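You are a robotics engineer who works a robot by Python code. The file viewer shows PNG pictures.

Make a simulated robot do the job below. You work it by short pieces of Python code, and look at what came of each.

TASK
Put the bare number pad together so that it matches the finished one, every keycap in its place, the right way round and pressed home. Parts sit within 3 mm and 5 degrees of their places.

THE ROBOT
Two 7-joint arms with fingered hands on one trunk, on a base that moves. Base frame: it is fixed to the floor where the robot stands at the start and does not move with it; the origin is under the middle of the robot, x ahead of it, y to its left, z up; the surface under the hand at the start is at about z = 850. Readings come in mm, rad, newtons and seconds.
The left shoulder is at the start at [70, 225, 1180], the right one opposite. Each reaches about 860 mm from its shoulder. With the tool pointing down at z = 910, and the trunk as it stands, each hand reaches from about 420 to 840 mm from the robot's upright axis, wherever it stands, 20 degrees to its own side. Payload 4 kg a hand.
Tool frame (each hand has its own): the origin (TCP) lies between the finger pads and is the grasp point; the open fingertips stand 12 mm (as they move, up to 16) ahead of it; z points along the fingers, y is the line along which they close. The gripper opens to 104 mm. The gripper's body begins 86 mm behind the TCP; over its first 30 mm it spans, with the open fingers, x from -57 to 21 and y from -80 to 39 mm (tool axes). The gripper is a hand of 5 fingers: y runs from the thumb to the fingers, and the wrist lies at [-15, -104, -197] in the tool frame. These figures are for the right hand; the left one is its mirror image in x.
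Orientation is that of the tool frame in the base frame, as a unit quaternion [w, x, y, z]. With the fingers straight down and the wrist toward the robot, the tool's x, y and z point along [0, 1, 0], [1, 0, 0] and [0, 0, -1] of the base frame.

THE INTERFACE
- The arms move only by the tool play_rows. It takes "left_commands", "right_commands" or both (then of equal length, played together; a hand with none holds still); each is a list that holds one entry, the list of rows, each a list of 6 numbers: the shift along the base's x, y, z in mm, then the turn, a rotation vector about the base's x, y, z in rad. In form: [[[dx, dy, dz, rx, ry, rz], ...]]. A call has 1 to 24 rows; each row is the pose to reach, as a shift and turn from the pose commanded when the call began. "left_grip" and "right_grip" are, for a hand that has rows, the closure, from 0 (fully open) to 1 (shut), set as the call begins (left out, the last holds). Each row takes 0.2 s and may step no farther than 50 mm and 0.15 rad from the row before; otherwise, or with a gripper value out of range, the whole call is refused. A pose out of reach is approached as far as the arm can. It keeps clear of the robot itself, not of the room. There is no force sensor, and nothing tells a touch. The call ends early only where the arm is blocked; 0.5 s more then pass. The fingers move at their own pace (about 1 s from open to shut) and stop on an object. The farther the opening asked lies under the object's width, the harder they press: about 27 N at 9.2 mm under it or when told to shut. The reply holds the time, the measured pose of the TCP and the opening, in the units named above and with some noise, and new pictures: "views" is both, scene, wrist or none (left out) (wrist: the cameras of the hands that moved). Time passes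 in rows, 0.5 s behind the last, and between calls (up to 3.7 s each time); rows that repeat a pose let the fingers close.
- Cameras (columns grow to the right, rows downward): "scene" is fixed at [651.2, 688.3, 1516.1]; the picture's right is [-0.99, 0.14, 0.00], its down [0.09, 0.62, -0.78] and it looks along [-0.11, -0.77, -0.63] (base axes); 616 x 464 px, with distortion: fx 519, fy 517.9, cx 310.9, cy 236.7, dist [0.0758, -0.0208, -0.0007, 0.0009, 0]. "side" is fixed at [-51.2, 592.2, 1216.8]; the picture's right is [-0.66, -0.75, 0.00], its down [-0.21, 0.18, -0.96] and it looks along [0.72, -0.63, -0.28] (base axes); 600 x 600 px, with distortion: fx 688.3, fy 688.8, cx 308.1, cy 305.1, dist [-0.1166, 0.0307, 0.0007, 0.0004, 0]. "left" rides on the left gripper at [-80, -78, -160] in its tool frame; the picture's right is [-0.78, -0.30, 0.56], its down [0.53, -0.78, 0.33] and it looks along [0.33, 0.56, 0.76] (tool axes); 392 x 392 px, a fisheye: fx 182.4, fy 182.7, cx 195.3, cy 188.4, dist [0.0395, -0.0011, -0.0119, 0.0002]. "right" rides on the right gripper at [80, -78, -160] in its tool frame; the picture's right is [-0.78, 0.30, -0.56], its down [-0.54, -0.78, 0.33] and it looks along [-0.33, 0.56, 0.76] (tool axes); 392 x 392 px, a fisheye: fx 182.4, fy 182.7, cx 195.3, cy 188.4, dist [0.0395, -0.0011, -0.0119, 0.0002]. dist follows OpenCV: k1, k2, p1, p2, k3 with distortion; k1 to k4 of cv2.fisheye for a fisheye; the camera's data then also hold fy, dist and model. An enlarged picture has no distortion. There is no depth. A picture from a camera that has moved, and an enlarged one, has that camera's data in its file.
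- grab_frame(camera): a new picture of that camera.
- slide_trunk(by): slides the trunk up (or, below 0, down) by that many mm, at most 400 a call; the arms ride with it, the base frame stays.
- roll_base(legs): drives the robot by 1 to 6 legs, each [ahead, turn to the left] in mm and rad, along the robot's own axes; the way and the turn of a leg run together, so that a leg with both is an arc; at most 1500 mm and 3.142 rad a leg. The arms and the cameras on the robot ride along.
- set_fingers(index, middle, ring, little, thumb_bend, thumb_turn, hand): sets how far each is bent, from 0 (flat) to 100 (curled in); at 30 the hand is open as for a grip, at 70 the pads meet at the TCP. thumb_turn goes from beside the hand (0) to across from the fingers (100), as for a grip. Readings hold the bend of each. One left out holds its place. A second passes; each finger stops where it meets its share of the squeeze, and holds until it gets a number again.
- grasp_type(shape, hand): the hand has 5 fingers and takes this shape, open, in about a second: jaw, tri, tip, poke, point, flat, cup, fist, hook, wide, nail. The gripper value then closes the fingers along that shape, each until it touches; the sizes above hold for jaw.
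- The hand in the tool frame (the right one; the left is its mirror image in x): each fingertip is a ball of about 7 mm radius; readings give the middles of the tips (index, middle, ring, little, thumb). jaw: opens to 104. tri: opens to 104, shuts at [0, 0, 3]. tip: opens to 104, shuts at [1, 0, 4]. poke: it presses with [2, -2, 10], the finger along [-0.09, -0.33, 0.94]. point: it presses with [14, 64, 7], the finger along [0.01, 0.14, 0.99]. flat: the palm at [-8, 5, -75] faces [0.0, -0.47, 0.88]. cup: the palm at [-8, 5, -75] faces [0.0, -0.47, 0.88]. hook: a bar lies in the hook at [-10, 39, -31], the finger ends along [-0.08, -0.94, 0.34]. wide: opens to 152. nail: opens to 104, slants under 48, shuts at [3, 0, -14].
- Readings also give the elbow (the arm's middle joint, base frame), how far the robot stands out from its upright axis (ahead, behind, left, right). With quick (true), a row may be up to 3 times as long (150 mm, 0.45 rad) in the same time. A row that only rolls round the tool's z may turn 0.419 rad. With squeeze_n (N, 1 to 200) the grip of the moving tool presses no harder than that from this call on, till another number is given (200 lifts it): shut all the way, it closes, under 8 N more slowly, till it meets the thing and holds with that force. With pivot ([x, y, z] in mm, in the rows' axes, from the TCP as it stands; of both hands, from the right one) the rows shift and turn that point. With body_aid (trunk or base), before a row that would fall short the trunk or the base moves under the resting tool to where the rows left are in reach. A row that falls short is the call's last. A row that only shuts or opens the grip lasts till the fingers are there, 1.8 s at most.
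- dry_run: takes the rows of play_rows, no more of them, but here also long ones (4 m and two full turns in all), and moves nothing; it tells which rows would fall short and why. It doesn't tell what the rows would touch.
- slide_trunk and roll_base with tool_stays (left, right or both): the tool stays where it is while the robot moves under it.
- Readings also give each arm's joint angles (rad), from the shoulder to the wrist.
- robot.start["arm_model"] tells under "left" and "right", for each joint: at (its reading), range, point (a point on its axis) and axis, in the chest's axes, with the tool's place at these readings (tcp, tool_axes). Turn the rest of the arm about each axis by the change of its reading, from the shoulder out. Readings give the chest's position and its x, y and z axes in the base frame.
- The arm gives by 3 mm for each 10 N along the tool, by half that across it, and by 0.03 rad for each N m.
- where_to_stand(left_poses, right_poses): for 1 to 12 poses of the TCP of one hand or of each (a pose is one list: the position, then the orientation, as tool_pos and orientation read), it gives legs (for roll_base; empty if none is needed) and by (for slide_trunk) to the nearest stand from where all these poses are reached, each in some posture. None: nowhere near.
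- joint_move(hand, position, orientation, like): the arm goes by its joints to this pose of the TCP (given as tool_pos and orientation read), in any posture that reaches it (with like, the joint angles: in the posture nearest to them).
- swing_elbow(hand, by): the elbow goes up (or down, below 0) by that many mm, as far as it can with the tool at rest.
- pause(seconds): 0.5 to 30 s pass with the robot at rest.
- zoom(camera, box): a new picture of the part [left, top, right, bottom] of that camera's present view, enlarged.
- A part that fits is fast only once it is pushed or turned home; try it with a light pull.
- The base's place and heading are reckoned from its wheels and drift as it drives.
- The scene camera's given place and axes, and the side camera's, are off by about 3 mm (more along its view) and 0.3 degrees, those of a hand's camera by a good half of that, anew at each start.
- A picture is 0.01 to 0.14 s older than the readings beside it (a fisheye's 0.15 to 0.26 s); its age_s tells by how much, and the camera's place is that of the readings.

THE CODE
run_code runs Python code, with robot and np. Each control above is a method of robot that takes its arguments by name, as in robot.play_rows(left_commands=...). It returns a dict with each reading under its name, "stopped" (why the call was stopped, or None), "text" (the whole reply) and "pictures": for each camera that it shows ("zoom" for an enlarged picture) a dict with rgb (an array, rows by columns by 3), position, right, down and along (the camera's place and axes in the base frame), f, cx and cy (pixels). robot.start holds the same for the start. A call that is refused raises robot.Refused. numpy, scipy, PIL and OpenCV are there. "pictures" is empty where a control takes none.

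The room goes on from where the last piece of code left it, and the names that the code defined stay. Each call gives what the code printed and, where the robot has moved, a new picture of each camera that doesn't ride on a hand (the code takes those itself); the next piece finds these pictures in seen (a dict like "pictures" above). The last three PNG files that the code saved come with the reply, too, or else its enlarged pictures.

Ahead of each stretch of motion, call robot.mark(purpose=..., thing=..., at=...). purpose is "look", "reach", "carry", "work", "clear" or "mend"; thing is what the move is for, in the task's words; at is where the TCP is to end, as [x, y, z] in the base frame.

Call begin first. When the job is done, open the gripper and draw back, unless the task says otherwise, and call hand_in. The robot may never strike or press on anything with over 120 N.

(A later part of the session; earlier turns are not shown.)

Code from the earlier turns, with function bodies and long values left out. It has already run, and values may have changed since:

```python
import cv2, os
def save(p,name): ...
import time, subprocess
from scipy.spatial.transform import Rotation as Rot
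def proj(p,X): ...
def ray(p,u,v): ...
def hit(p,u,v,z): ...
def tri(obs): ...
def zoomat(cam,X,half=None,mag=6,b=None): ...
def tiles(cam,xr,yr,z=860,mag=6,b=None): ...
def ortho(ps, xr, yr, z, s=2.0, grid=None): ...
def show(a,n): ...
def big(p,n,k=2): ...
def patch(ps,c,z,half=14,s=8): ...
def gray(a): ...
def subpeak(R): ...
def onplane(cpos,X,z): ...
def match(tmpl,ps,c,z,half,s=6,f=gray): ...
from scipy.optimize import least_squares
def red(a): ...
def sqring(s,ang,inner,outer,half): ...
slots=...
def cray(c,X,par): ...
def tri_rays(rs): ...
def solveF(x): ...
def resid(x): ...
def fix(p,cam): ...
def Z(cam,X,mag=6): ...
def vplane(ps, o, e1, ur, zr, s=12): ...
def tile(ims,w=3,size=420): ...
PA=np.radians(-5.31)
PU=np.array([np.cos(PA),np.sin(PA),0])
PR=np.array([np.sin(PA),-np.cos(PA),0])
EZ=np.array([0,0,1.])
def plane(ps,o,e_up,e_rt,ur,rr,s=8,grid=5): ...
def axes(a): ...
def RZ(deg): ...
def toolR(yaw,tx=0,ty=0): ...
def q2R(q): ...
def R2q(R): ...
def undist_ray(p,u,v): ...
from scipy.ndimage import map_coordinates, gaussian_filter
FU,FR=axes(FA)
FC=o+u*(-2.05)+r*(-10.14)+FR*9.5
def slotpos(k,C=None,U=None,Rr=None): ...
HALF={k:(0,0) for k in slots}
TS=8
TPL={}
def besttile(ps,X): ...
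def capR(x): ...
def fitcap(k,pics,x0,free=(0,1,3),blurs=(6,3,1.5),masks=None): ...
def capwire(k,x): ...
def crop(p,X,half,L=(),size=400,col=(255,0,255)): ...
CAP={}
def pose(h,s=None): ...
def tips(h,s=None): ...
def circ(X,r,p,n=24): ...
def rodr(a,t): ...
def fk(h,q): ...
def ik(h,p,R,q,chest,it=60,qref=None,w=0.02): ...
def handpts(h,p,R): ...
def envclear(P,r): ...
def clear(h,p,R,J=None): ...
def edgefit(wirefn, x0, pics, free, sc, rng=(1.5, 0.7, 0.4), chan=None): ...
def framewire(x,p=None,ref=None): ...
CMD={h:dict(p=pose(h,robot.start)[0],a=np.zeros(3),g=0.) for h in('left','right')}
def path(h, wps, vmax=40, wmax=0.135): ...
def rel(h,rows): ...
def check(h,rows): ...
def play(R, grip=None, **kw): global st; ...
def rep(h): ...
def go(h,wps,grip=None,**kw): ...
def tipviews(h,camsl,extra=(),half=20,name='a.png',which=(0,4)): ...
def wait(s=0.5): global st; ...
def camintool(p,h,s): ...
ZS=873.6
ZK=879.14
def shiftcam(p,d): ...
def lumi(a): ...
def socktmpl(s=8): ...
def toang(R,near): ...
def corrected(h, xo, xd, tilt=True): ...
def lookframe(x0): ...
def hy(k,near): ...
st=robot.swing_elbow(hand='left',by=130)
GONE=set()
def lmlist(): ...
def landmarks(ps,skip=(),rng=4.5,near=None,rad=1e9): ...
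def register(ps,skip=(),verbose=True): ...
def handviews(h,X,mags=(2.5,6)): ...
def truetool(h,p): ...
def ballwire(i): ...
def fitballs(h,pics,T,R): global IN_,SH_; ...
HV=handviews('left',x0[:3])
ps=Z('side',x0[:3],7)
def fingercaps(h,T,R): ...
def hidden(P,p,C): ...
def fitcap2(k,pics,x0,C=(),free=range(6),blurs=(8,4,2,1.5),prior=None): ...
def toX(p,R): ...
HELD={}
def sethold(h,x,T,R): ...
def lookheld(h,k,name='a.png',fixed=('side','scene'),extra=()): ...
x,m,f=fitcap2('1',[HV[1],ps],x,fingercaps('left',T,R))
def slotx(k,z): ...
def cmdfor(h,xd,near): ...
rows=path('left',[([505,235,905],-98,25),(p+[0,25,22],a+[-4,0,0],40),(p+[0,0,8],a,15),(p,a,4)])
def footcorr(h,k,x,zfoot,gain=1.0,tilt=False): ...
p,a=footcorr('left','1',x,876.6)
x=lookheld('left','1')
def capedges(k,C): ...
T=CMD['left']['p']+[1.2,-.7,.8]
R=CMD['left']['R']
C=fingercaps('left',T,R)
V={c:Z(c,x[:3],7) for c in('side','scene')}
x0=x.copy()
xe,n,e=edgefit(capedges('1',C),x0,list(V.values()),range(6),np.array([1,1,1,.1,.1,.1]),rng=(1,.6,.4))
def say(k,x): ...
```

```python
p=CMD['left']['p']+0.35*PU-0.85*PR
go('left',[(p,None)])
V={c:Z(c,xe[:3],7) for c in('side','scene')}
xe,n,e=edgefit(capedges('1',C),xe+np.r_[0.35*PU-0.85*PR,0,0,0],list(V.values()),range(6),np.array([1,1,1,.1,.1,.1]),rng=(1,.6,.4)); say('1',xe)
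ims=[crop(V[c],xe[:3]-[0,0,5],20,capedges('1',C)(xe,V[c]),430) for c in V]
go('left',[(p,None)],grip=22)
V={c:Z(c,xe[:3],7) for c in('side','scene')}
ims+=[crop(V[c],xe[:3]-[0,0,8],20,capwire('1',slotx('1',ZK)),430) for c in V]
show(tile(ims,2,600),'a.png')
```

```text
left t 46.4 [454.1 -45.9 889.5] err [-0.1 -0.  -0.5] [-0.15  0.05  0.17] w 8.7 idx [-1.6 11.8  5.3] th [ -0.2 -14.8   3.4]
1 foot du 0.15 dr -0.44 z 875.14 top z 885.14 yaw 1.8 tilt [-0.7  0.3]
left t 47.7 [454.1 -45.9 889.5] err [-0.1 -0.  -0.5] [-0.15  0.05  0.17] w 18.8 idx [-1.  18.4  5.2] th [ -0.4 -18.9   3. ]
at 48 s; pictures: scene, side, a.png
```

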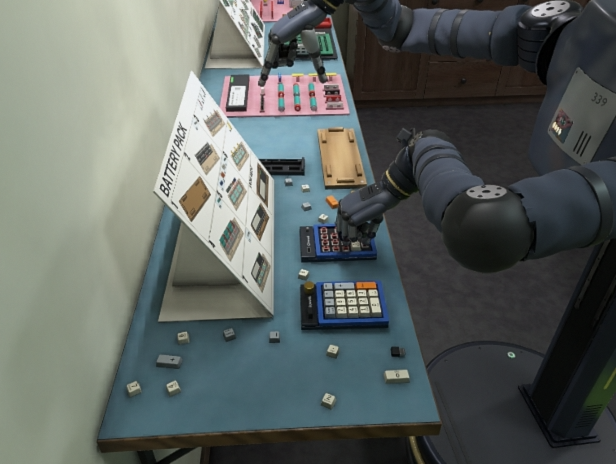

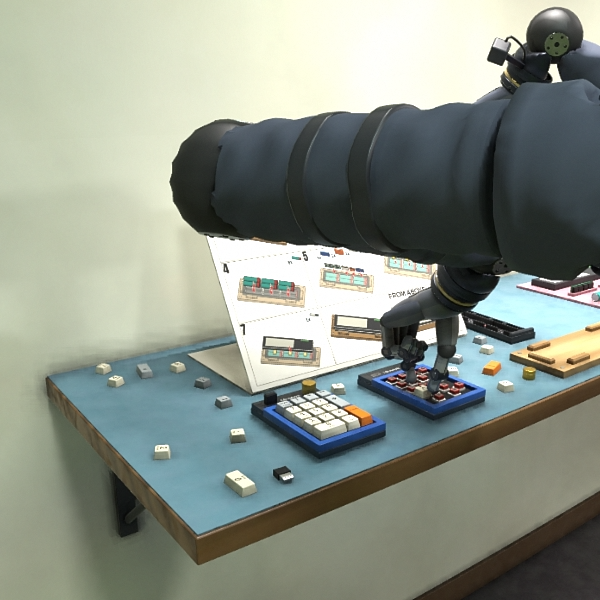

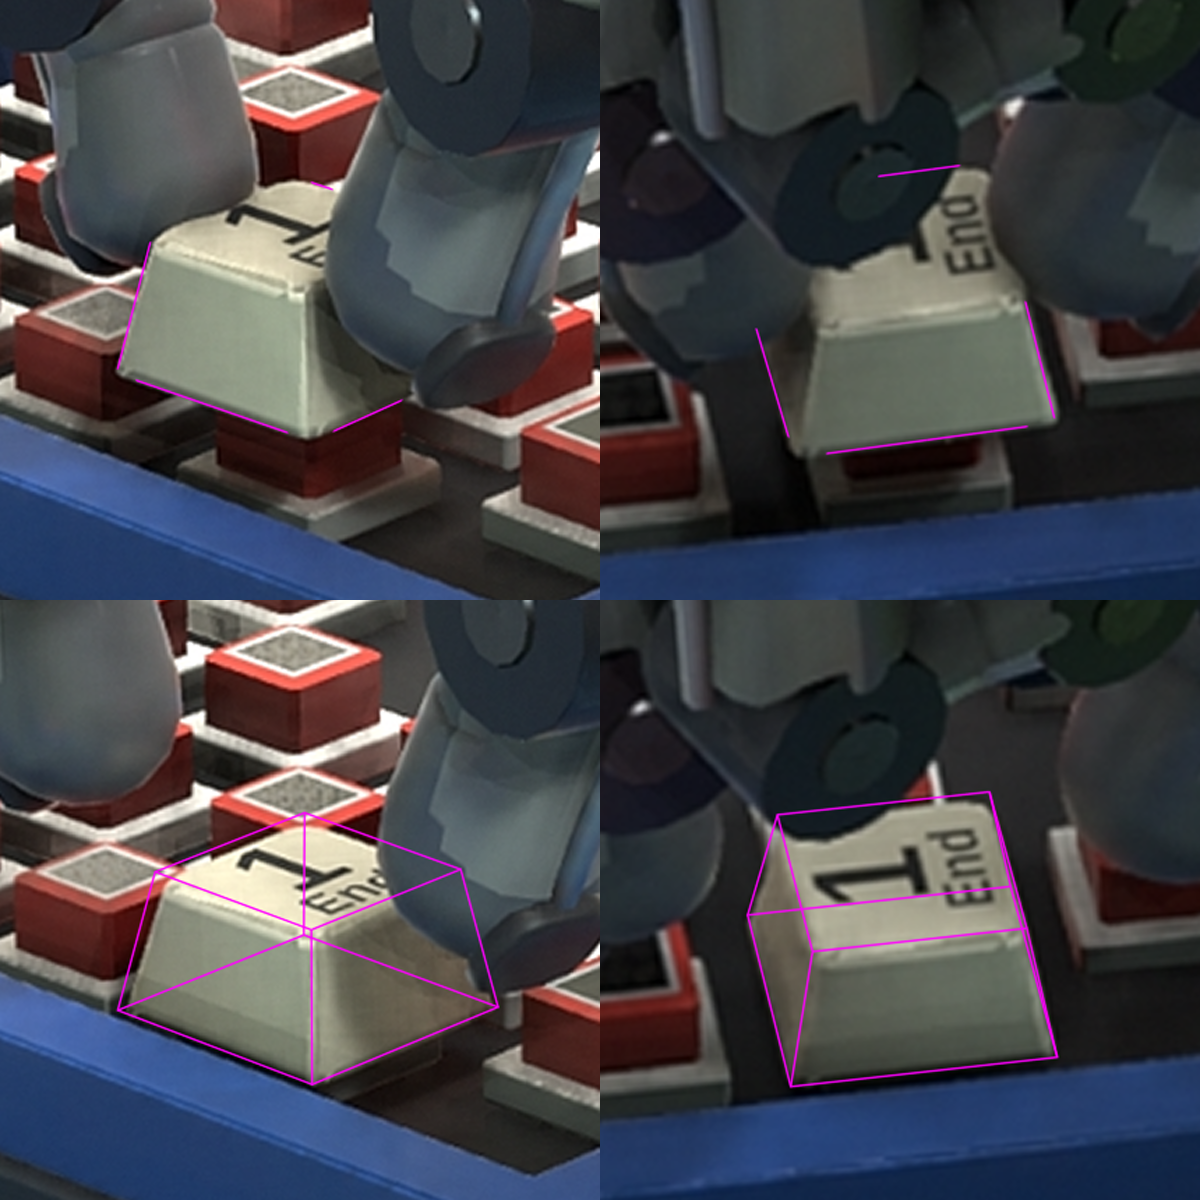

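```python
BUSY={'1'}
def lookseat(k,h=None,fixed=('side','scene'),z=ZK,name='a.png',quiet=False):
    x0=slotx(k,z); V={}; C=[]
    if h:
        HV=handviews(h,x0[:3],(2.5,4,6)); T,R=truetool(h,HV[0]); C=fingercaps(h,T,R); V[h]=HV[-1]; print('T',T.round(2),'T-cmd',(T-CMD[h]['p']).round(2))
    V.update({c:Z(c,x0[:3],7) for c in fixed}); good=[]
    for c in V:
        x,m,f=fitcap2(k,[V[c]],x0,C,free=(0,1),blurs=(8,4,2))
        if m[0]>.85 and f[0]>.3 and np.linalg.norm(x[:3]-x0[:3])<6: good.append(c)
    x=x0
    if good:
        x,m,f=fitcap2(k,[V[c] for c in good],x0,C); print(good,m,f,end=' '); say(k,x)
    else: print('no good view')
    if name: show(tile([crop(V[c],x[:3]-[0,0,5],24+sum(HALF[k]),capwire(k,x),430) for c in V],3,430),name)
    return x
x=lookseat('1','left')
```

```text
reg n 16 [0.99 2.2  0.25] [ 0.05  0.16 -0.02] rms 0.03
T [455.15 -46.62 890.7 ] T-cmd [ 0.97 -0.77  0.66]
['left', 'side'] [0.96, 0.96] [0.98, 0.89] 1 foot du 0.09 dr 0.07 z 868.75 top z 878.75 yaw 0.7 tilt [ 0.1 -0. ]
at 48 s; pictures: a.png
```

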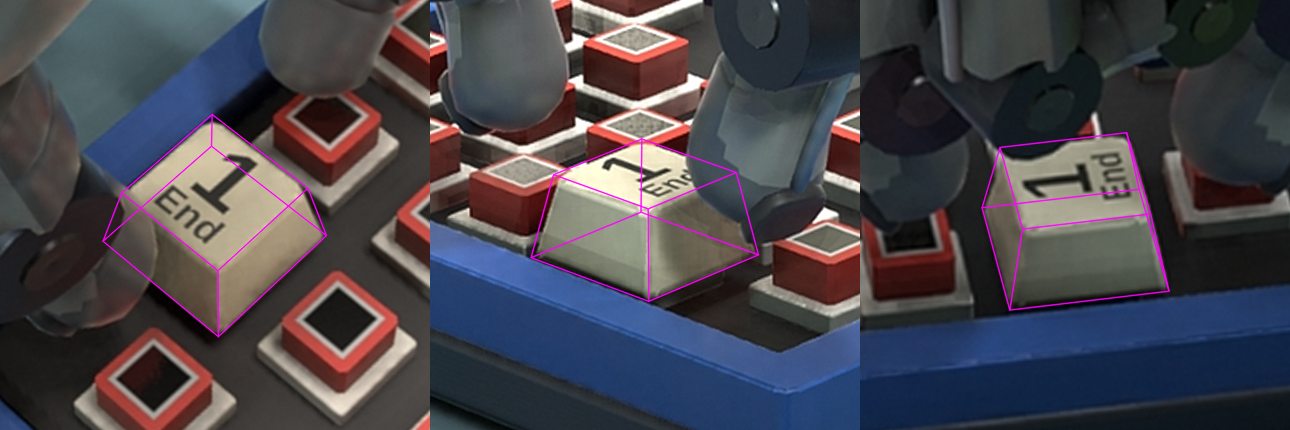

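```python
robot.mark(purpose='work',thing='keycap 1',at=(slotpos('1')+PU*20+EZ*888).round().tolist())
p=CMD['left']['p'].copy(); q=p+PU*19.5
go('left',[(p+EZ*3+PU*3,None),(q+EZ*3,None),(q-EZ*5,None,3)])
V={c:Z(c,slotx('1',ZK)[:3],7) for c in('side','scene')}
show(tile([crop(V[c],slotx('1',ZK)[:3],28,capwire('1',slotx('1',ZK)),640) for c in V],2,640),'b.png')
go('left',[(q+EZ*3,None,8),(p+EZ*3,None)]); wait()
x=lookseat('1','left')
```

```text
left t 48.9 [474.4 -48.8 889.3] err [ 0.8 -1.1  4.3] [-0.24 -0.03  0.16] w 22.1 idx [ 0.1 18.   3.8] th [  0.7 -19.5   3. ]
left t 49.8 [453.7 -45.  893. ] err [-0.5  0.9 -0. ] [ 0.08 -0.21  0.01] w 22.8 idx [ 0.1 18.   3.8] th [  0.  -20.3   3.6]
reg n 17 [2.28 0.69 0.85] [0.07 0.18 0.03] rms 0.03
T [455.49 -45.58 894.1 ] T-cmd [1.31 0.27 1.07]
['left', 'side', 'scene'] [0.94, 0.96, 0.96] [0.98, 0.92, 1.0] 1 foot du -0.02 dr -0.03 z 869.13 top z 879.13 yaw 0.6 tilt [-0.  0.]
at 50 s; pictures: scene, side, b.png, a.png
```

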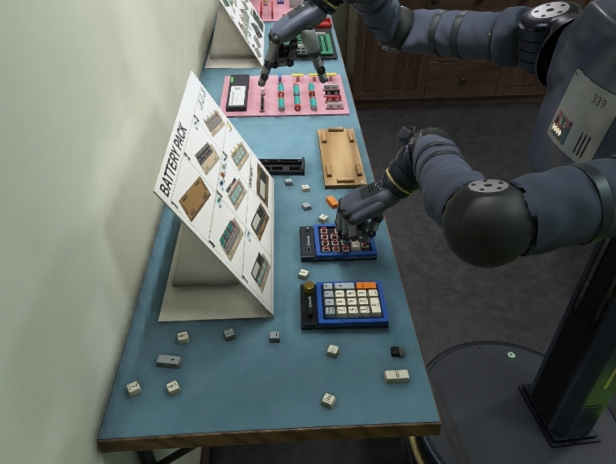

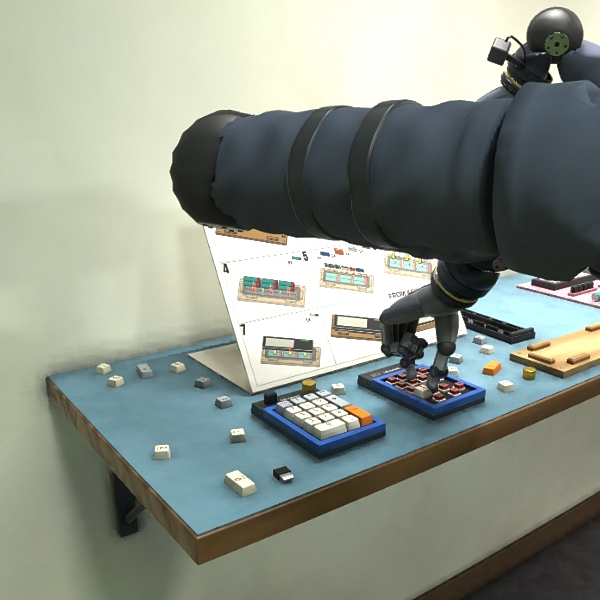

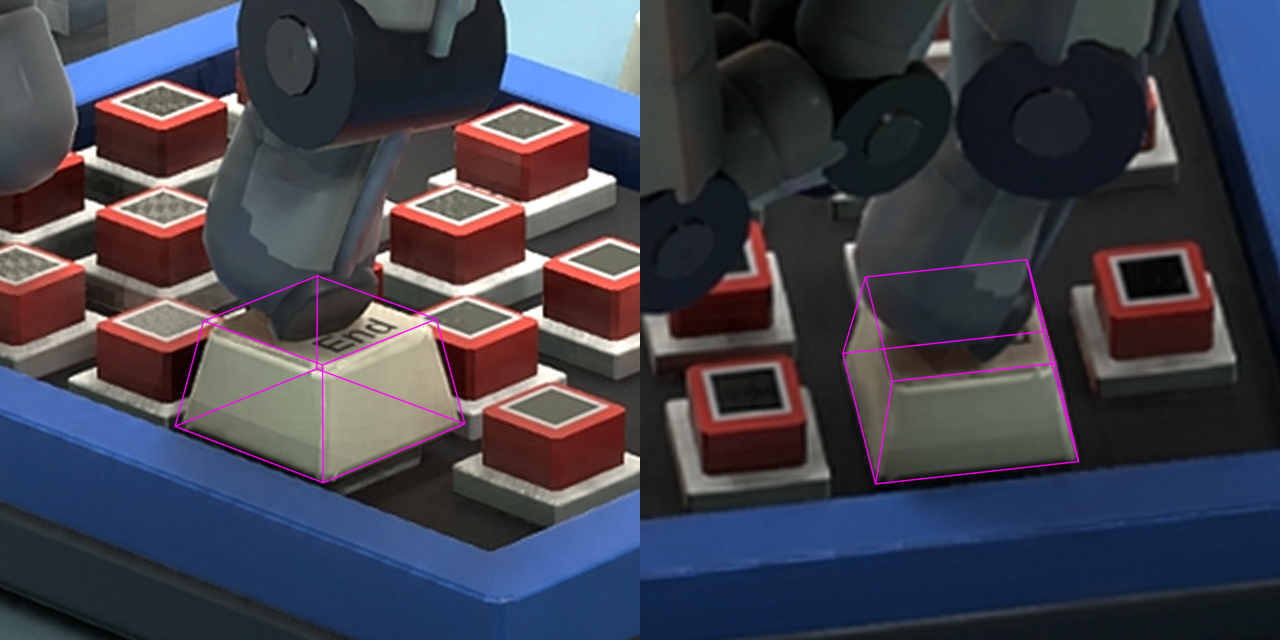

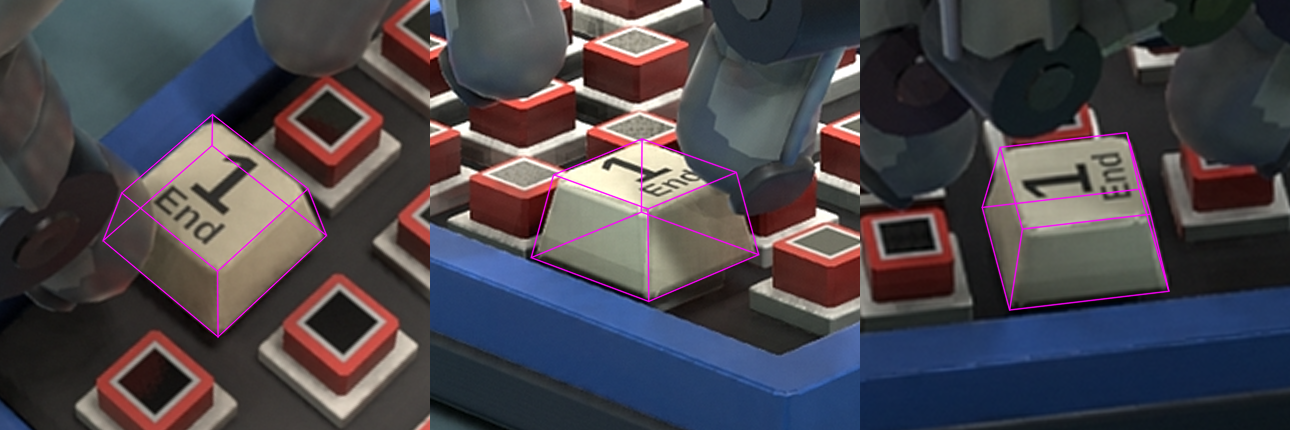

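```python
DONE=['1']; BUSY=set()
OFF={'left':np.array([1.0,-0.4,0.7]),'right':np.zeros(3)}
ZG=863.9   # true TCP height at the pinch
def gripw(k,y):
    a=np.radians(y)-CAP[k][3]; return 14.6+2*(HALF[k][0]*abs(np.cos(a))+HALF[k][1]*abs(np.sin(a)))
def grasppose(k,ang):
    R=toolR(*ang); return np.r_[CAP[k][:2],ZG-3.3]-R.apply([-.3 if True else 0,-.3,3.3])
def reachrows(h,k,ang,via=()):
    g=grasppose(k,ang)-OFF[h]
    return list(via)+[(g+EZ*32,ang,40),(g+EZ*14,ang,18),(g+EZ*5,ang,9),(g+EZ*1,ang,4),(g,ang,1)]
def lookgrasp(h,k,name='a.png'):
    GONE.discard(k); c=CAP[k][:3]; HV=handviews(h,c,(2.5,4,6)); T,R=truetool(h,HV[0]); C=fingercaps(h,T,R)
    x,m,f=fitcap2(k,[HV[-1]],CAP[k],C,free=(0,1,3),blurs=(5,2)); e=R.inv().apply(x[:3]-T)
    print(k,'T-cmd',(T-CMD[h]['p']).round(2),'Tz %.2f'%T[2],'cap in tool',e.round(2),'moved',(x[:3]-c).round(2),m,f)
    ps=Z('side',c,7); show(tile([crop(p,c,26+sum(HALF[k]),capwire(k,CAP[k]),430) for p in(HV[-1],ps)],2,430),name)
    sethold(h,CAP[k],T,R); return T,R
k='0'; ang=(hy(k,-4),0,0); w=gripw(k,ang[0]); print(ang,w)
robot.mark(purpose='reach',thing='keycap 0',at=grasppose(k,ang).round().tolist())
rows=path('left',reachrows('left',k,ang,[(CMD['left']['p']+[0,12,18],None,22)]))
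if check('left',rows):
    play({'left':rows},{'left':w+10}); T,R=lookgrasp('left',k)
```

```text
(np.float64(-4.167430949568185), 0, 0) 33.6
rows 12 sign 140 wall 351 every row is in reach
left t 53.1 [452.8 238.7 862.5] err [ 1.   0.2 -0.7] [ 0.08  0.08 -0.29] w 43.0 idx [ 0.  29.1  3.4] th [ -0.2 -30.2   3.3]
reg n 1 [0.97 0.61 0.42] [ 0.02 -0.03 -0.  ] rms 0.00
0 T-cmd [ 1.04 -1.12  1.06] Tz 864.26 cap in tool [ 0.4  -0.4   3.07] moved [-0.  0.  0.] [0.99] [1.0]
at 53 s; pictures: scene, side, a.png
```

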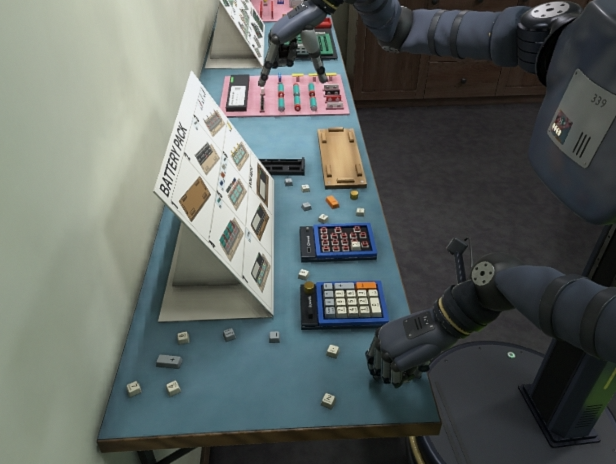

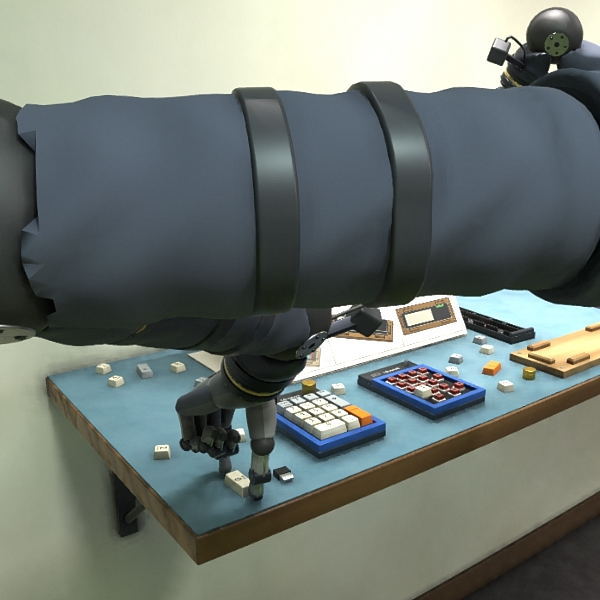

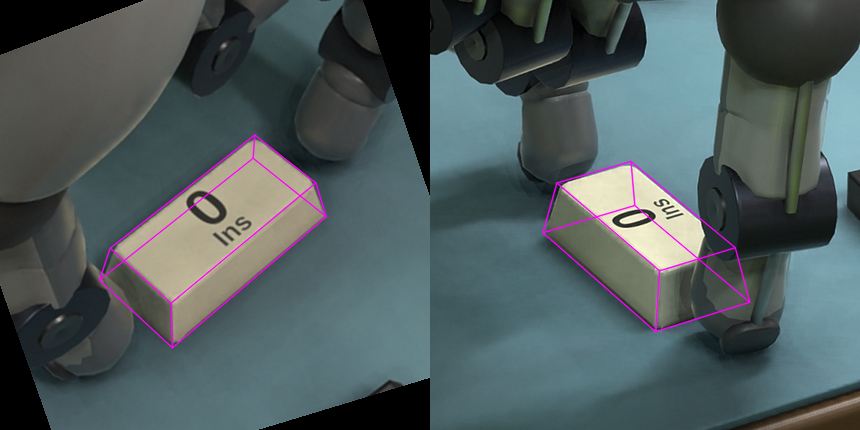

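```python
def pinch(h,k,w,dz=0,sq=3,under=3.0,shift=(0,0,0)):
    p=CMD[h]['p']+EZ*dz+np.array(shift); go(h,[(p,None)],grip=w-under,squeeze_n=sq)
    HELD[h]=(HELD[h][0]-CMD[h]['R'].inv().apply(EZ*dz+np.array(shift)),HELD[h][1]); GONE.add(k)
    robot.mark(purpose='carry',thing='keycap '+k,at=(slotpos(k)+EZ*886).round().tolist())
pinch('left',k,w,-1.2)
p=CMD['left']['p'].copy(); go('left',[(p+EZ*4,None,4),(p+EZ*22,None,9)])
x=lookheld('left',k)
```

```text
left t 53.8 [450.9 237.9 862.4] err [-0.9 -0.6  0.4] [ 0.25  0.07 -0.21] w 34.0 idx [ 0.2 22.5  3.6] th [ -0.7 -24.2   2.4]
left t 54.8 [452.4 238.8 884.4] err [0.6 0.3 0.4] [ 0.25  0.07 -0.21] w 33.2 idx [ 0.2 22.5  3.6] th [  0.  -23.6   2.7]
NO landmarks
0 ['left', 'side'] [0.61, 0.75] [0.99, 0.84] | foot du -10.85 dr -293.52 z 873.11 yaw 88.8 tilt [-1.3  2.8] | T-cmd [-0.81 -1.35  0.73] in tool [0.86 0.55 1.64]
at 55 s; pictures: scene, side, a.png
```

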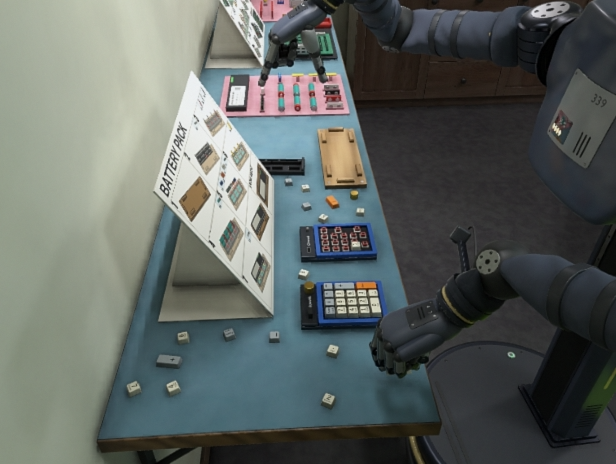

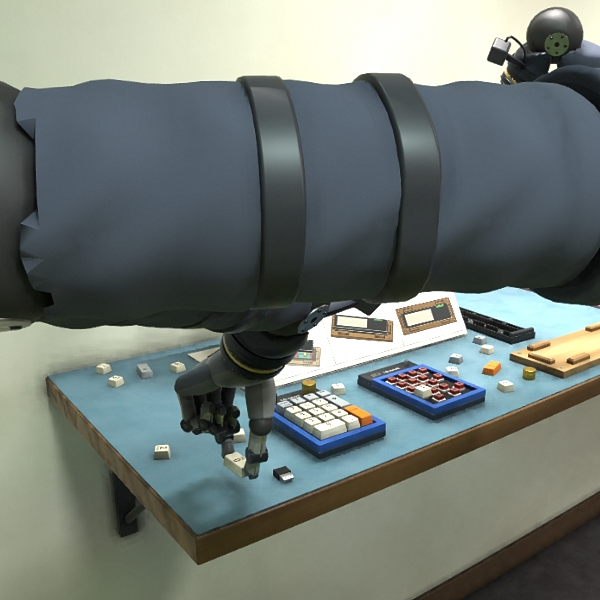

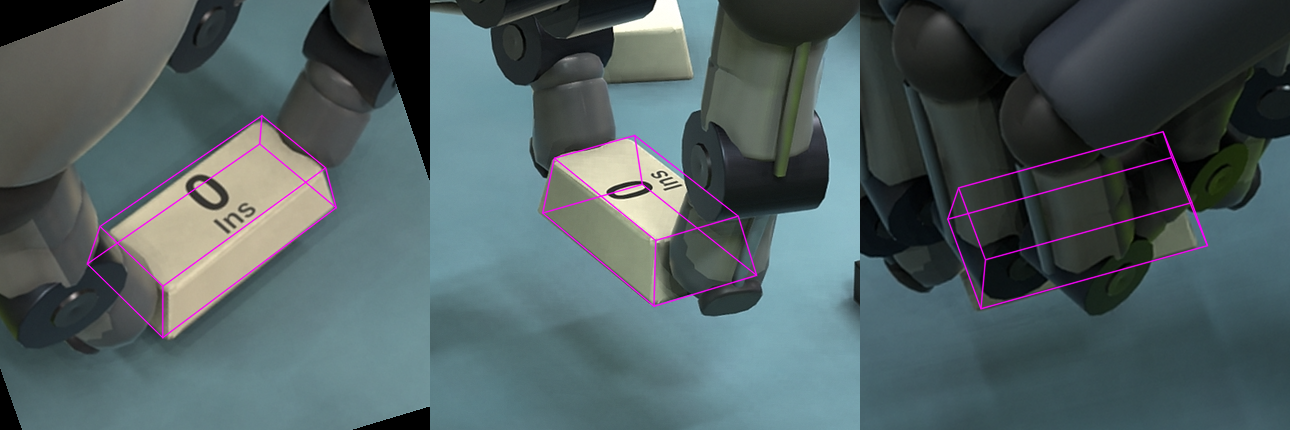

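```python
HELD['left']=(np.array([.2,-.4,2.0]),toolR(*ang).inv()*capR(CAP[k]))
def carryrows(h,k,near,via=(),z=887.5):
    p,a=cmdfor(h,slotx(k,z),near); p=p-OFF[h]
    return list(via)+[(p+EZ*22,a,42),(p+EZ*8,a,14),(p+EZ*2,a,6),(p,a,2),(p,a)]
rows=path('left',carryrows('left',k,-95,[(CMD['left']['p']+[0,-20,22],-12,30)]))
if check('left',rows):
    BUSY={k}; play({'left':rows}); print(st['left_elbow']); x=lookheld('left',k)
```

```text
rows 17 sign 143 wall 349 every row is in reach
left t 58.3 [434.8 -54.2 888.2] err [ 1.3  1.3 -0.6] [-0.23  0.01  0.15] w 31.6 idx [ 0.2 22.5  3.6] th [ -1.4 -22.4   2.7]
[383.6, 327.4, 1191.5]
reg n 2 [ 1.61 -0.72  2.23] [ 0.02 -0.06 -0.19] rms 0.01
0 ['left', 'scene'] [0.9, 0.92] [0.93, 0.31] | foot du 0.51 dr 0.08 z 876.93 yaw 2.0 tilt [2.5 2. ] | T-cmd [1.6  0.31 1.95] in tool [0.56 0.84 3.84]
at 58 s; pictures: scene, side, a.png
```

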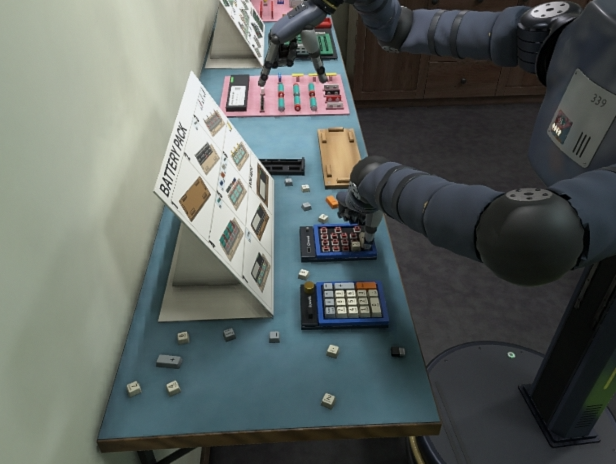

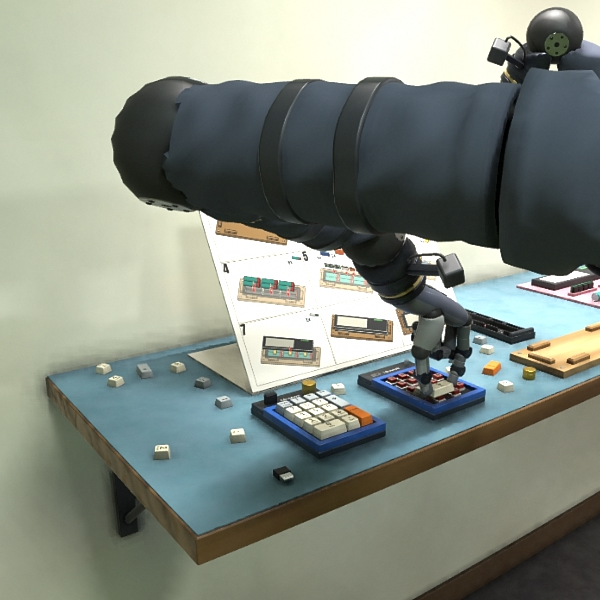

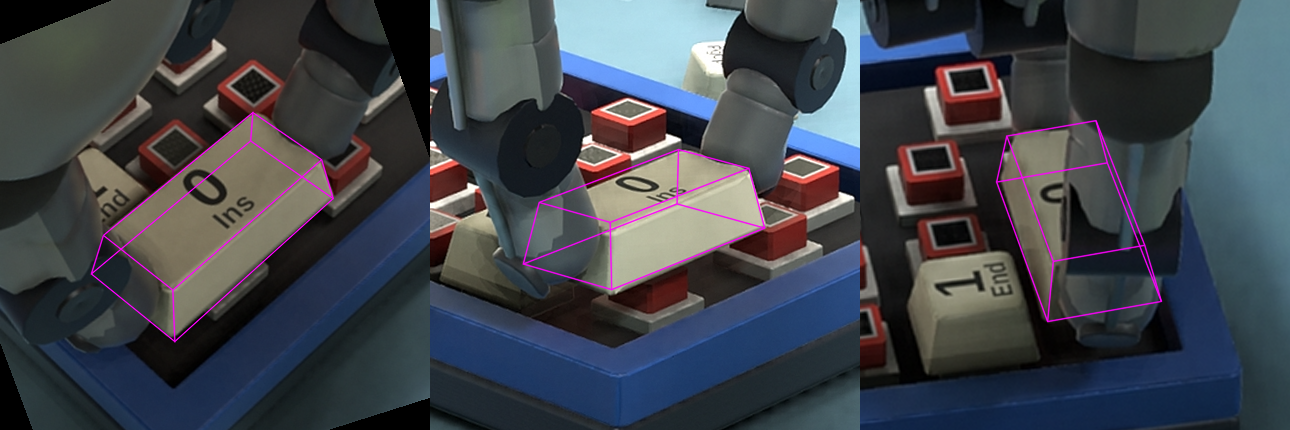

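```python
def red(a): a=a.astype(np.float32); return 200*np.clip(a[...,0]-(a[...,1]+a[...,2])/2,0,None)/(a.sum(-1)/3+25)
def gray(a):
    return cv2.cvtColor(a,cv2.COLOR_RGB2GRAY).astype(np.float32)
def hp(a):
    l=np.log(gray(a)+12); return l-cv2.GaussianBlur(l,(0,0),14)
def hpt(g): l=np.log(g+12); return l-cv2.GaussianBlur(l,(0,0),14)
def lmlist():
    L=[]
    for k in slots:
        if k in DONE: L.append(('d'+k,slotpos(k)+EZ*ZK,PU,PR,hpt(TPL[k][0]),hp,.8))
        elif k not in BUSY: L.append(('s'+k,slotpos(k)+EZ*ZS,PU,PR,sqring(8,0,3.55,4.8,4.625),red,.74))
        if k not in GONE and k not in DONE: L.append(('l'+k,CAP[k][:3],*axes(CAP[k][3]),hpt(TPL[k][0]),hp,.82))
        L.append(('f'+k,slotpos(k,FC,FU,FR),FU,FR,hpt(TPL[k][0]),hp,.82))
    return L
def handviews(h,X,mags=(2.5,4,6),nextra=5):
    b=robot.grab_frame(camera=h)['pictures'][h]
    ps=[fix(zoomat(h,X,mag=m,b=b),h) for m in mags]
    L=sorted([l[1] for l in lmlist()],key=lambda Y:np.linalg.norm(Y-X)); ex=[]; cen=[proj(b,X)]
    for Y in L:
        uv=proj(b,Y)
        if len(ex)<nextra and np.linalg.norm(uv-[195,188])<135 and min(np.abs(uv-c).max() for c in cen)>34:
            cen.append(uv); ex.append(fix(zoomat(h,Y,mag=4.5,b=b),h))
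    d=register(ps[1:]+ex); return [shiftcam(p,d) for p in ps]
def legendpts(k,p,x0,C,rng=3.0):
    g,P=TPL[k]; t=hpt(g); R=capR(x0); U,Rr=R.apply([1,0,0]),R.apply([0,-1,0])
    m=(~hidden(R.apply(P.reshape(-1,3)).reshape(P.shape)+x0[:3],p,C)).astype(np.float32)
    ink=(t<-.15); 
    if (ink*m).sum()<0.3*ink.sum(): return None
    hu,hr=g.shape[0]/TS/2+rng,g.shape[1]/TS/2+rng; best=[]
    tb=cv2.GaussianBlur(t,(0,0),1.8)
    angs=np.radians(np.arange(-6,6.1,1.5))
    for a in angs:
        U2,R2=U*np.cos(a)-Rr*np.sin(a),Rr*np.cos(a)+U*np.sin(a)
        im=cv2.GaussianBlur(np.log(gray(plane(p,x0[:3],U2,R2,(-hu,hu+1e-6),(-hr,hr+1e-6),TS,0))+12),(0,0),1.3)
        im=im-cv2.GaussianBlur(cv2.morphologyEx(im,cv2.MORPH_CLOSE,np.ones((17,17),np.uint8)),(0,0),1.5)
        Rm=np.nan_to_num(cv2.matchTemplate(im,tb,cv2.TM_CCOEFF_NORMED,mask=m),posinf=0,neginf=0); r,c,s=subpeak(Rm)
        best.append((s,a,x0[:3]+U2*(rng-r/TS)+R2*(c/TS-rng)))
    s=np.array([b[0] for b in best]); i=int(s.argmax()); a=angs[i]; c=best[i][2]
    if 0<i<len(s)-1:
        f=.5*(s[i-1]-s[i+1])/(s[i-1]-2*s[i]+s[i+1]); a+=f*(angs[1]-angs[0]); c=c+abs(f)*(best[i+(1 if f>0 else -1)][2]-c)
    U2,R2=U*np.cos(a)-Rr*np.sin(a),Rr*np.cos(a)+U*np.sin(a)
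    cen=P[(ink*m)>0].mean(0); loc=[cen+d for d in([2,0,0],[-2,0,0],[0,2,0],[0,-2,0])]
    return s[i],[(l,proj(p,c+U2*l[0]-R2*l[1])) for l in loc]
def edgemeas(wirefn,x,p,rg):
    meas=[]; img=np.log(p['rgb'].astype(np.float32)+20); H,W=img.shape[:2]
    for si,(a,b) in enumerate(wirefn(x,p)):
        n=max(1,int(round(np.linalg.norm(b-a)/3)))
        for t in (np.arange(n)+.5)/n:
            X=a+(b-a)*t; uv=proj(p,X); d=proj(p,X+(b-a)*.01)-uv; d/=np.linalg.norm(d); nn=np.array([-d[1],d[0]])
            ppm=p['f']/((X-p['position'])@p['along']); ss=np.linspace(-rg-.4,rg+.4,41)*ppm
            if not(8<uv[0]<W-8 and 8<uv[1]<H-8): continue
            pts=uv+ss[:,None,None]*nn+np.linspace(-1,1,7)[None,:,None]*ppm*d
            v=np.stack([map_coordinates(img[...,c],[pts[...,1],pts[...,0]],order=1,mode='nearest').mean(1) for c in range(3)],-1)
            g=np.linalg.norm(gaussian_filter(v,(0.8/(ss[1]-ss[0]),0),order=(1,0),mode='nearest'),axis=1)/(ss[1]-ss[0])*ppm; ok=np.abs(ss)<=rg*ppm; g[~ok]=0
            i=g.argmax()
            if g[i]>.35 and ok[i-1] and ok[i+1]: meas.append((si,t,uv+ss[i]*nn,nn,ppm))
    return meas
def fitall(k,V,x0,C,sig=(2,2,1,.05,.04,.04)):
    x=np.array(x0,float); x00=x.copy(); sig=np.array(sig); wf=capedges(k,C); info={}
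    for it,rg in enumerate((None,.9,.5)):
        LP={}; EM={}
        for c,p in V.items():
            l=legendpts(k,p,x,C,3.0 if it==0 else 1.5)
            if l and l[0]>.72: LP[c]=l[1]
            if rg and (c in LP or c=='side'): EM[c]=edgemeas(wf,x,p,rg)
            info[c]=(round(float(l[0]),2) if l else None,len(EM.get(c,[])))
        x1=x.copy()
        def res(d):
            xx=x1+d*sig; R=capR(xx); out=[]
            for c,l in LP.items():
                p=V[c]; ppm=p['f']/((xx[:3]-p['position'])@p['along'])
                out+=list(((proj(p,R.apply(np.array([q[0] for q in l]))+xx[:3])-np.array([q[1] for q in l]))/ppm/.12).ravel())
            for c,ms in EM.items():
                L=wf(xx,V[c],x1)
                out+=[(proj(V[c],L[si][0]+(L[si][1]-L[si][0])*t)-m)@nn/ppm/.2 for si,t,m,nn,ppm in ms]
            return np.r_[out,(xx-x00)/sig]
        s=least_squares(res,np.zeros(6),loss='soft_l1',diff_step=1e-3,max_nfev=20); x=x1+s.x*sig
    return x,info,round(float(np.sqrt(np.mean(s.fun**2))),2)
def lookheld(h,k,name='a.png',fixed=('side','scene')):
    p0=CMD[h]['p']+CMD[h]['R'].apply(HELD[h][0])
    HV=handviews(h,p0-[0,0,4]); T,R=truetool(h,HV[0]); x0=toX(T+R.apply(HELD[h][0]),R*HELD[h][1]); C=fingercaps(h,T,R)
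    V={h:HV[-1] if sum(HALF[k])==0 else HV[-2]}; V.update({c:Z(c,x0[:3],7) for c in fixed})
    x,info,rms=fitall(k,V,x0,C); x[3]=PA+(x[3]-PA+np.pi)%(2*np.pi)-np.pi
    sethold(h,x,T,R); say(k,x); print(info,rms,'| T',T.round(2),'T-cmd',(T-CMD[h]['p']).round(2),'in tool',HELD[h][0].round(2))
    show(tile([crop(V[c],x[:3]-[0,0,5],22+sum(HALF[k]),capwire(k,x),430) for c in V],3,430),name); return x
def lookseat(k,h=None,fixed=('side','scene'),z=ZK,name='a.png'):
    x0=slotx(k,z); V={}; C=[]
    if h:
        HV=handviews(h,x0[:3]); T,R=truetool(h,HV[0]); C=fingercaps(h,T,R); V[h]=HV[-1] if sum(HALF[k])==0 else HV[-2]; LT[h]=(T,R)
    V.update({c:Z(c,x0[:3],7) for c in fixed})
    global capedges
    ce=capedges; capedges=lambda k,C:(lambda x,p,ref=None:[])
    try: x,info,rms=fitall(k,V,x0,C,sig=(2,2,3,.05,.04,.04))
    finally: capedges=ce
    say(k,x); print({c:v[0] for c,v in info.items()},rms)
    if name: show(tile([crop(V[c],x[:3]-[0,0,5],22+sum(HALF[k]),capwire(k,x),430) for c in V],3,430),name)
    return x
LT={}
t=time.time(); x=lookheld('left',k); print(time.time()-t)
```

```text
reg n 5 [ 0.95 -0.65  2.06] [-0.07 -0.07 -0.05] rms 0.04
0 foot du 0.55 dr 0.72 z 876.54 top z 886.53 yaw 0.2 tilt [-0.   1.1]
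{'left': (0.85, 22), 'side': (0.85, 19), 'scene': (0.8, 15)} 0.78 | T [434.69 -55.15 890.71] T-cmd [1.19 0.33 1.91] in tool [0.81 1.03 4.19]
13.625477075576782
at 58 s; pictures: a.png
```

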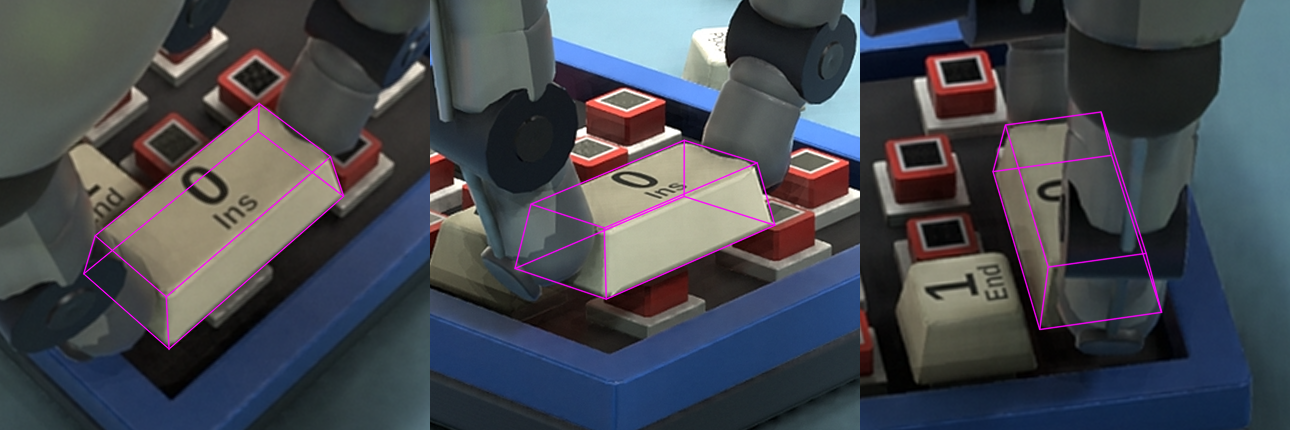

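```python
def place(h,k,x,w,zfoot=872.8,Tmin=886.6,gain=1.0,opening=8,tilt=False):
    p,a=footcorr(h,k,x,zfoot,gain,tilt); Tz=p[2]+OFF[h][2]
    if Tz<Tmin: p[2]+=Tmin-Tz
    dz=CMD[h]['p'][2]-p[2]
    go(h,[(p+EZ*dz*.8,a),(p+EZ*dz*.4,a),(p,a)] if dz>1.5 else [(p,a)])
    go(h,[(p,a)],grip=w+opening)
    return lookseat(k,h)
x=place('left',k,x,w)
```

```text
left t 59.0 [434.1 -54.3 886.4] err [1.1 0.4 0.5] [-0.23  0.01 -0.18] w 31.6 idx [ 0.2 22.5  3.6] th [ -1.4 -22.4   2.7]
left t 60.3 [434.1 -54.2 886.4] err [1.1 0.5 0.5] [-0.23  0.01 -0.18] w 40.4 idx [ 0.2 27.2  4.4] th [ -0.1 -26.9   3.6]
reg n 7 [-1.18 -1.38  1.48] [ 0.11  0.01 -0.01] rms 0.03
0 foot du -0.02 dr -0.26 z 868.79 top z 878.79 yaw 0.1 tilt [0.  0.1]
{'left': 0.86, 'side': 0.85, 'scene': None} 0.05
at 60 s; pictures: scene, side, a.png
```

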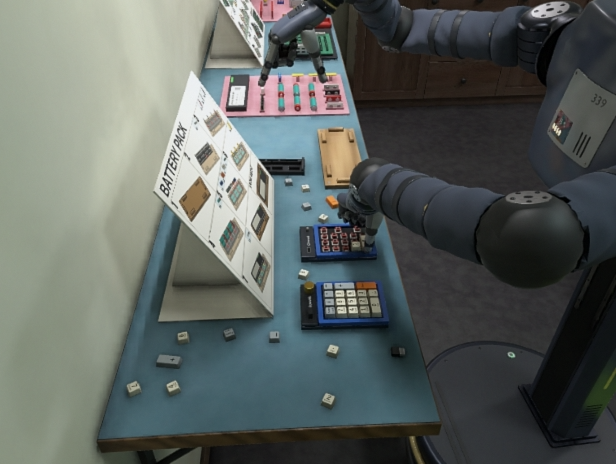

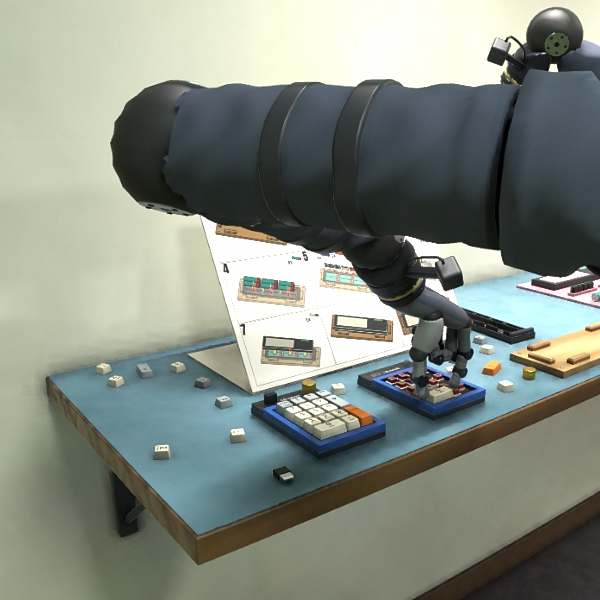

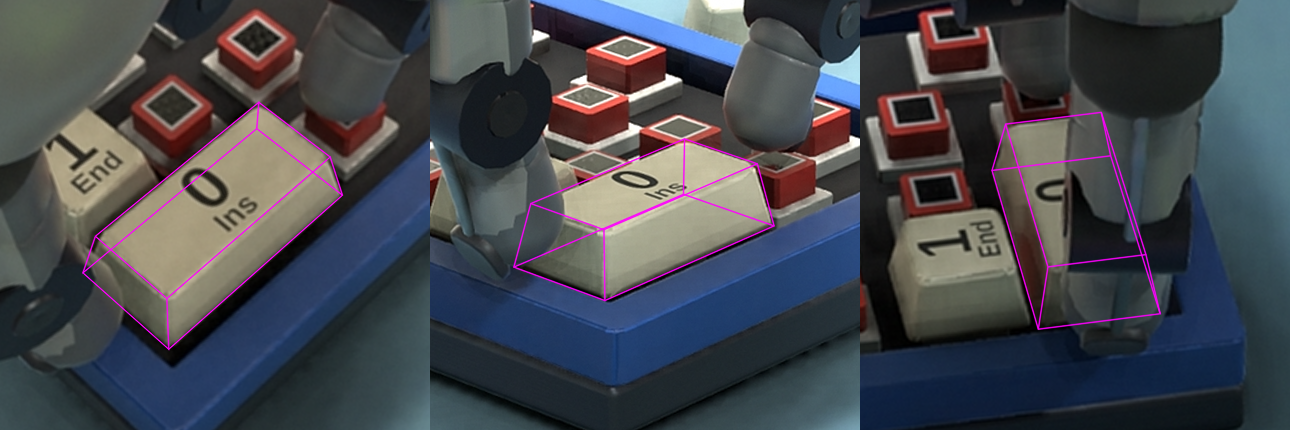

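```python
def pressrows(h,k,over=5.0,finger=4):
    T,R=LT[h]; off=T-CMD[h]['p']; p=CMD[h]['p']; Rc=CMD[h]['R']; a=CMD[h]['a']
    ft=np.array(st[h+'_fingertips'][finger]); sg=-1 if finger==4 else 1
    ty=np.array([0,sg*(CMD[h]['g']/2+(7.3 if finger==4 else 6.3)+1.2),3.0])
    q=slotpos(k)+EZ*(ZK+8.5)-Rc.apply(ty)-off      # just touching
    zup=max(q[2]+3.0,p[2]+1)
    return [(np.r_[p[:2],zup],a,8),(np.r_[q[:2],zup],a,25),(q-EZ*over,a,4.5),(q-EZ*over,a),(q+EZ*6,a,12)],q
def press(h,k,**kw):
    w,q=pressrows(h,k,**kw); robot.mark(purpose='work',thing='keycap '+k,at=q.round().tolist())
    go(h,w); x=lookseat(k,h)
    if abs(x[2]-ZK)<.15: DONE.append(k); BUSY.discard(k); print('CLICKED',k)
    else: print('NOT clicked?',k)
    return x
x=press('left',k)
```

```text
left t 62.2 [431.1 -84.8 894.1] err [ 0.3  0.5 -1.2] [-0.11  0.01 -0.07] w 41.6 idx [-0.1 28.1  3.8] th [ -0.2 -29.1   3.4]
reg n 7 [ 0.77 -1.67 -1.25] [ 0.1  -0.11 -0.08] rms 0.03
0 foot du 0.02 dr -0.04 z 869.16 top z 879.16 yaw 0.0 tilt [-0.1  0.2]
{'left': None, 'side': 0.83, 'scene': 0.85} 0.08
CLICKED 0
at 62 s; pictures: scene, side, a.png
```

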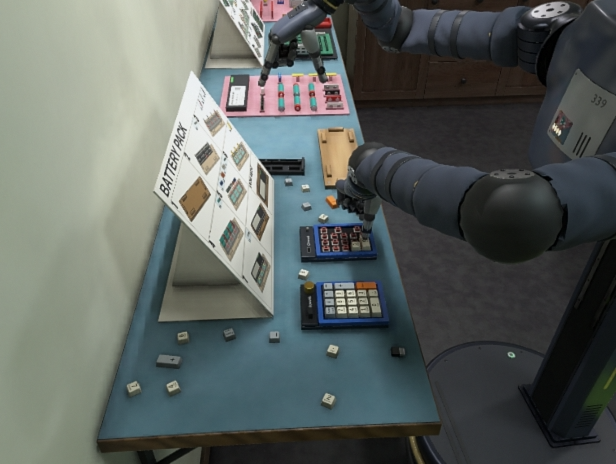

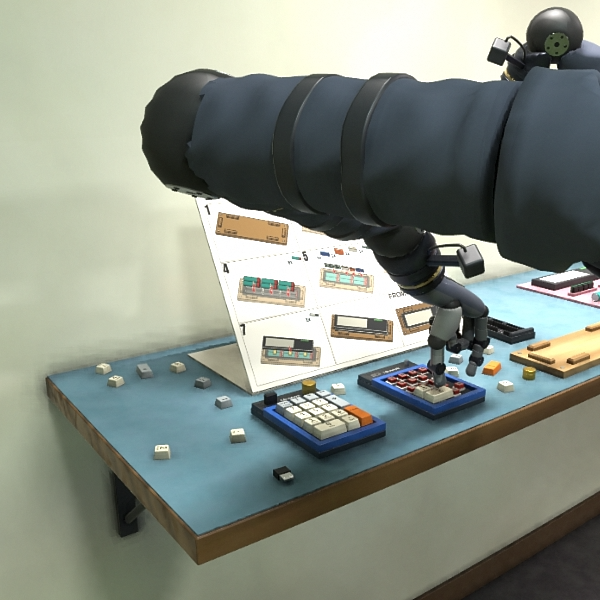

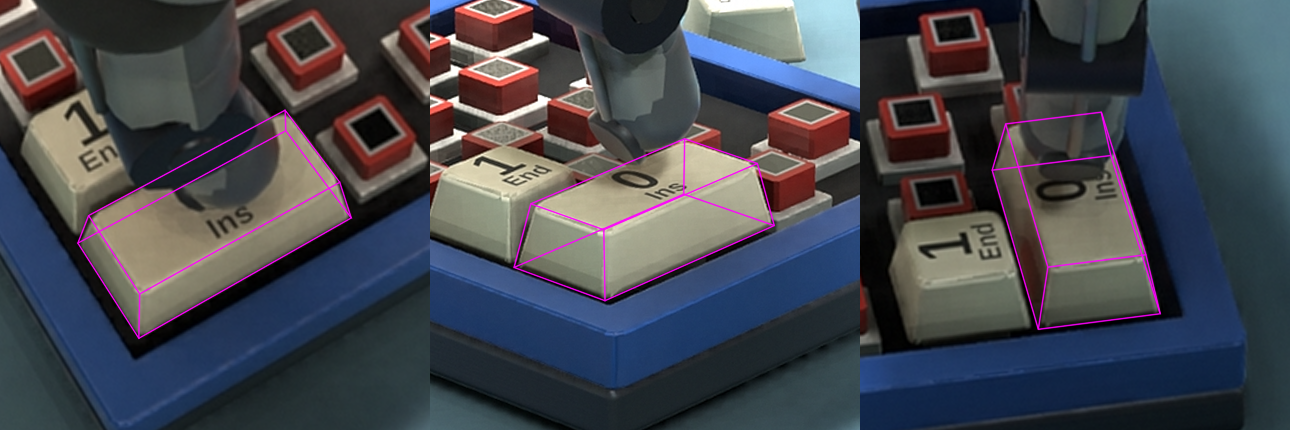

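```python
ZG=863.3
def grasppose(k,ang):
    R=toolR(*ang); return np.r_[CAP[k][:2],861.2]-R.apply([-.3,-.4,ZG-861.2])
def reach(h,k,ang,via=(),opening=9.5):
    w=gripw(k,ang[0]); robot.mark(purpose='reach',thing='keycap '+k,at=grasppose(k,ang).round().tolist())
    rows=path(h,reachrows(h,k,ang,via))
    if not check(h,rows): raise RuntimeError('not in reach')
    play({h:rows},{h:w+opening}); lookgrasp(h,k); return w
k='Del'; ang=(hy(k,-118),0,0)
w=reach('left',k,ang,[(CMD['left']['p']+[3,15,18],None,24)])
```

```text
rows 12 sign 78 wall 226 every row is in reach
left t 64.9 [539.6 177.8 863.2] err [1.  0.  0.6] [ 0.   0.  -0.1] w 25.0 idx [-0.9 18.8  4.5] th [  0.5 -19.5   4. ]
reg n 17 [-0.98 -2.84  0.7 ] [0.08 0.02 0.03] rms 0.06
Del T-cmd [0.93 0.47 1.89] Tz 864.49 cap in tool [0.11 0.16 3.29] moved [0.03 0.18 0.  ] [0.98] [1.0]
at 65 s; pictures: scene, side, a.png
```

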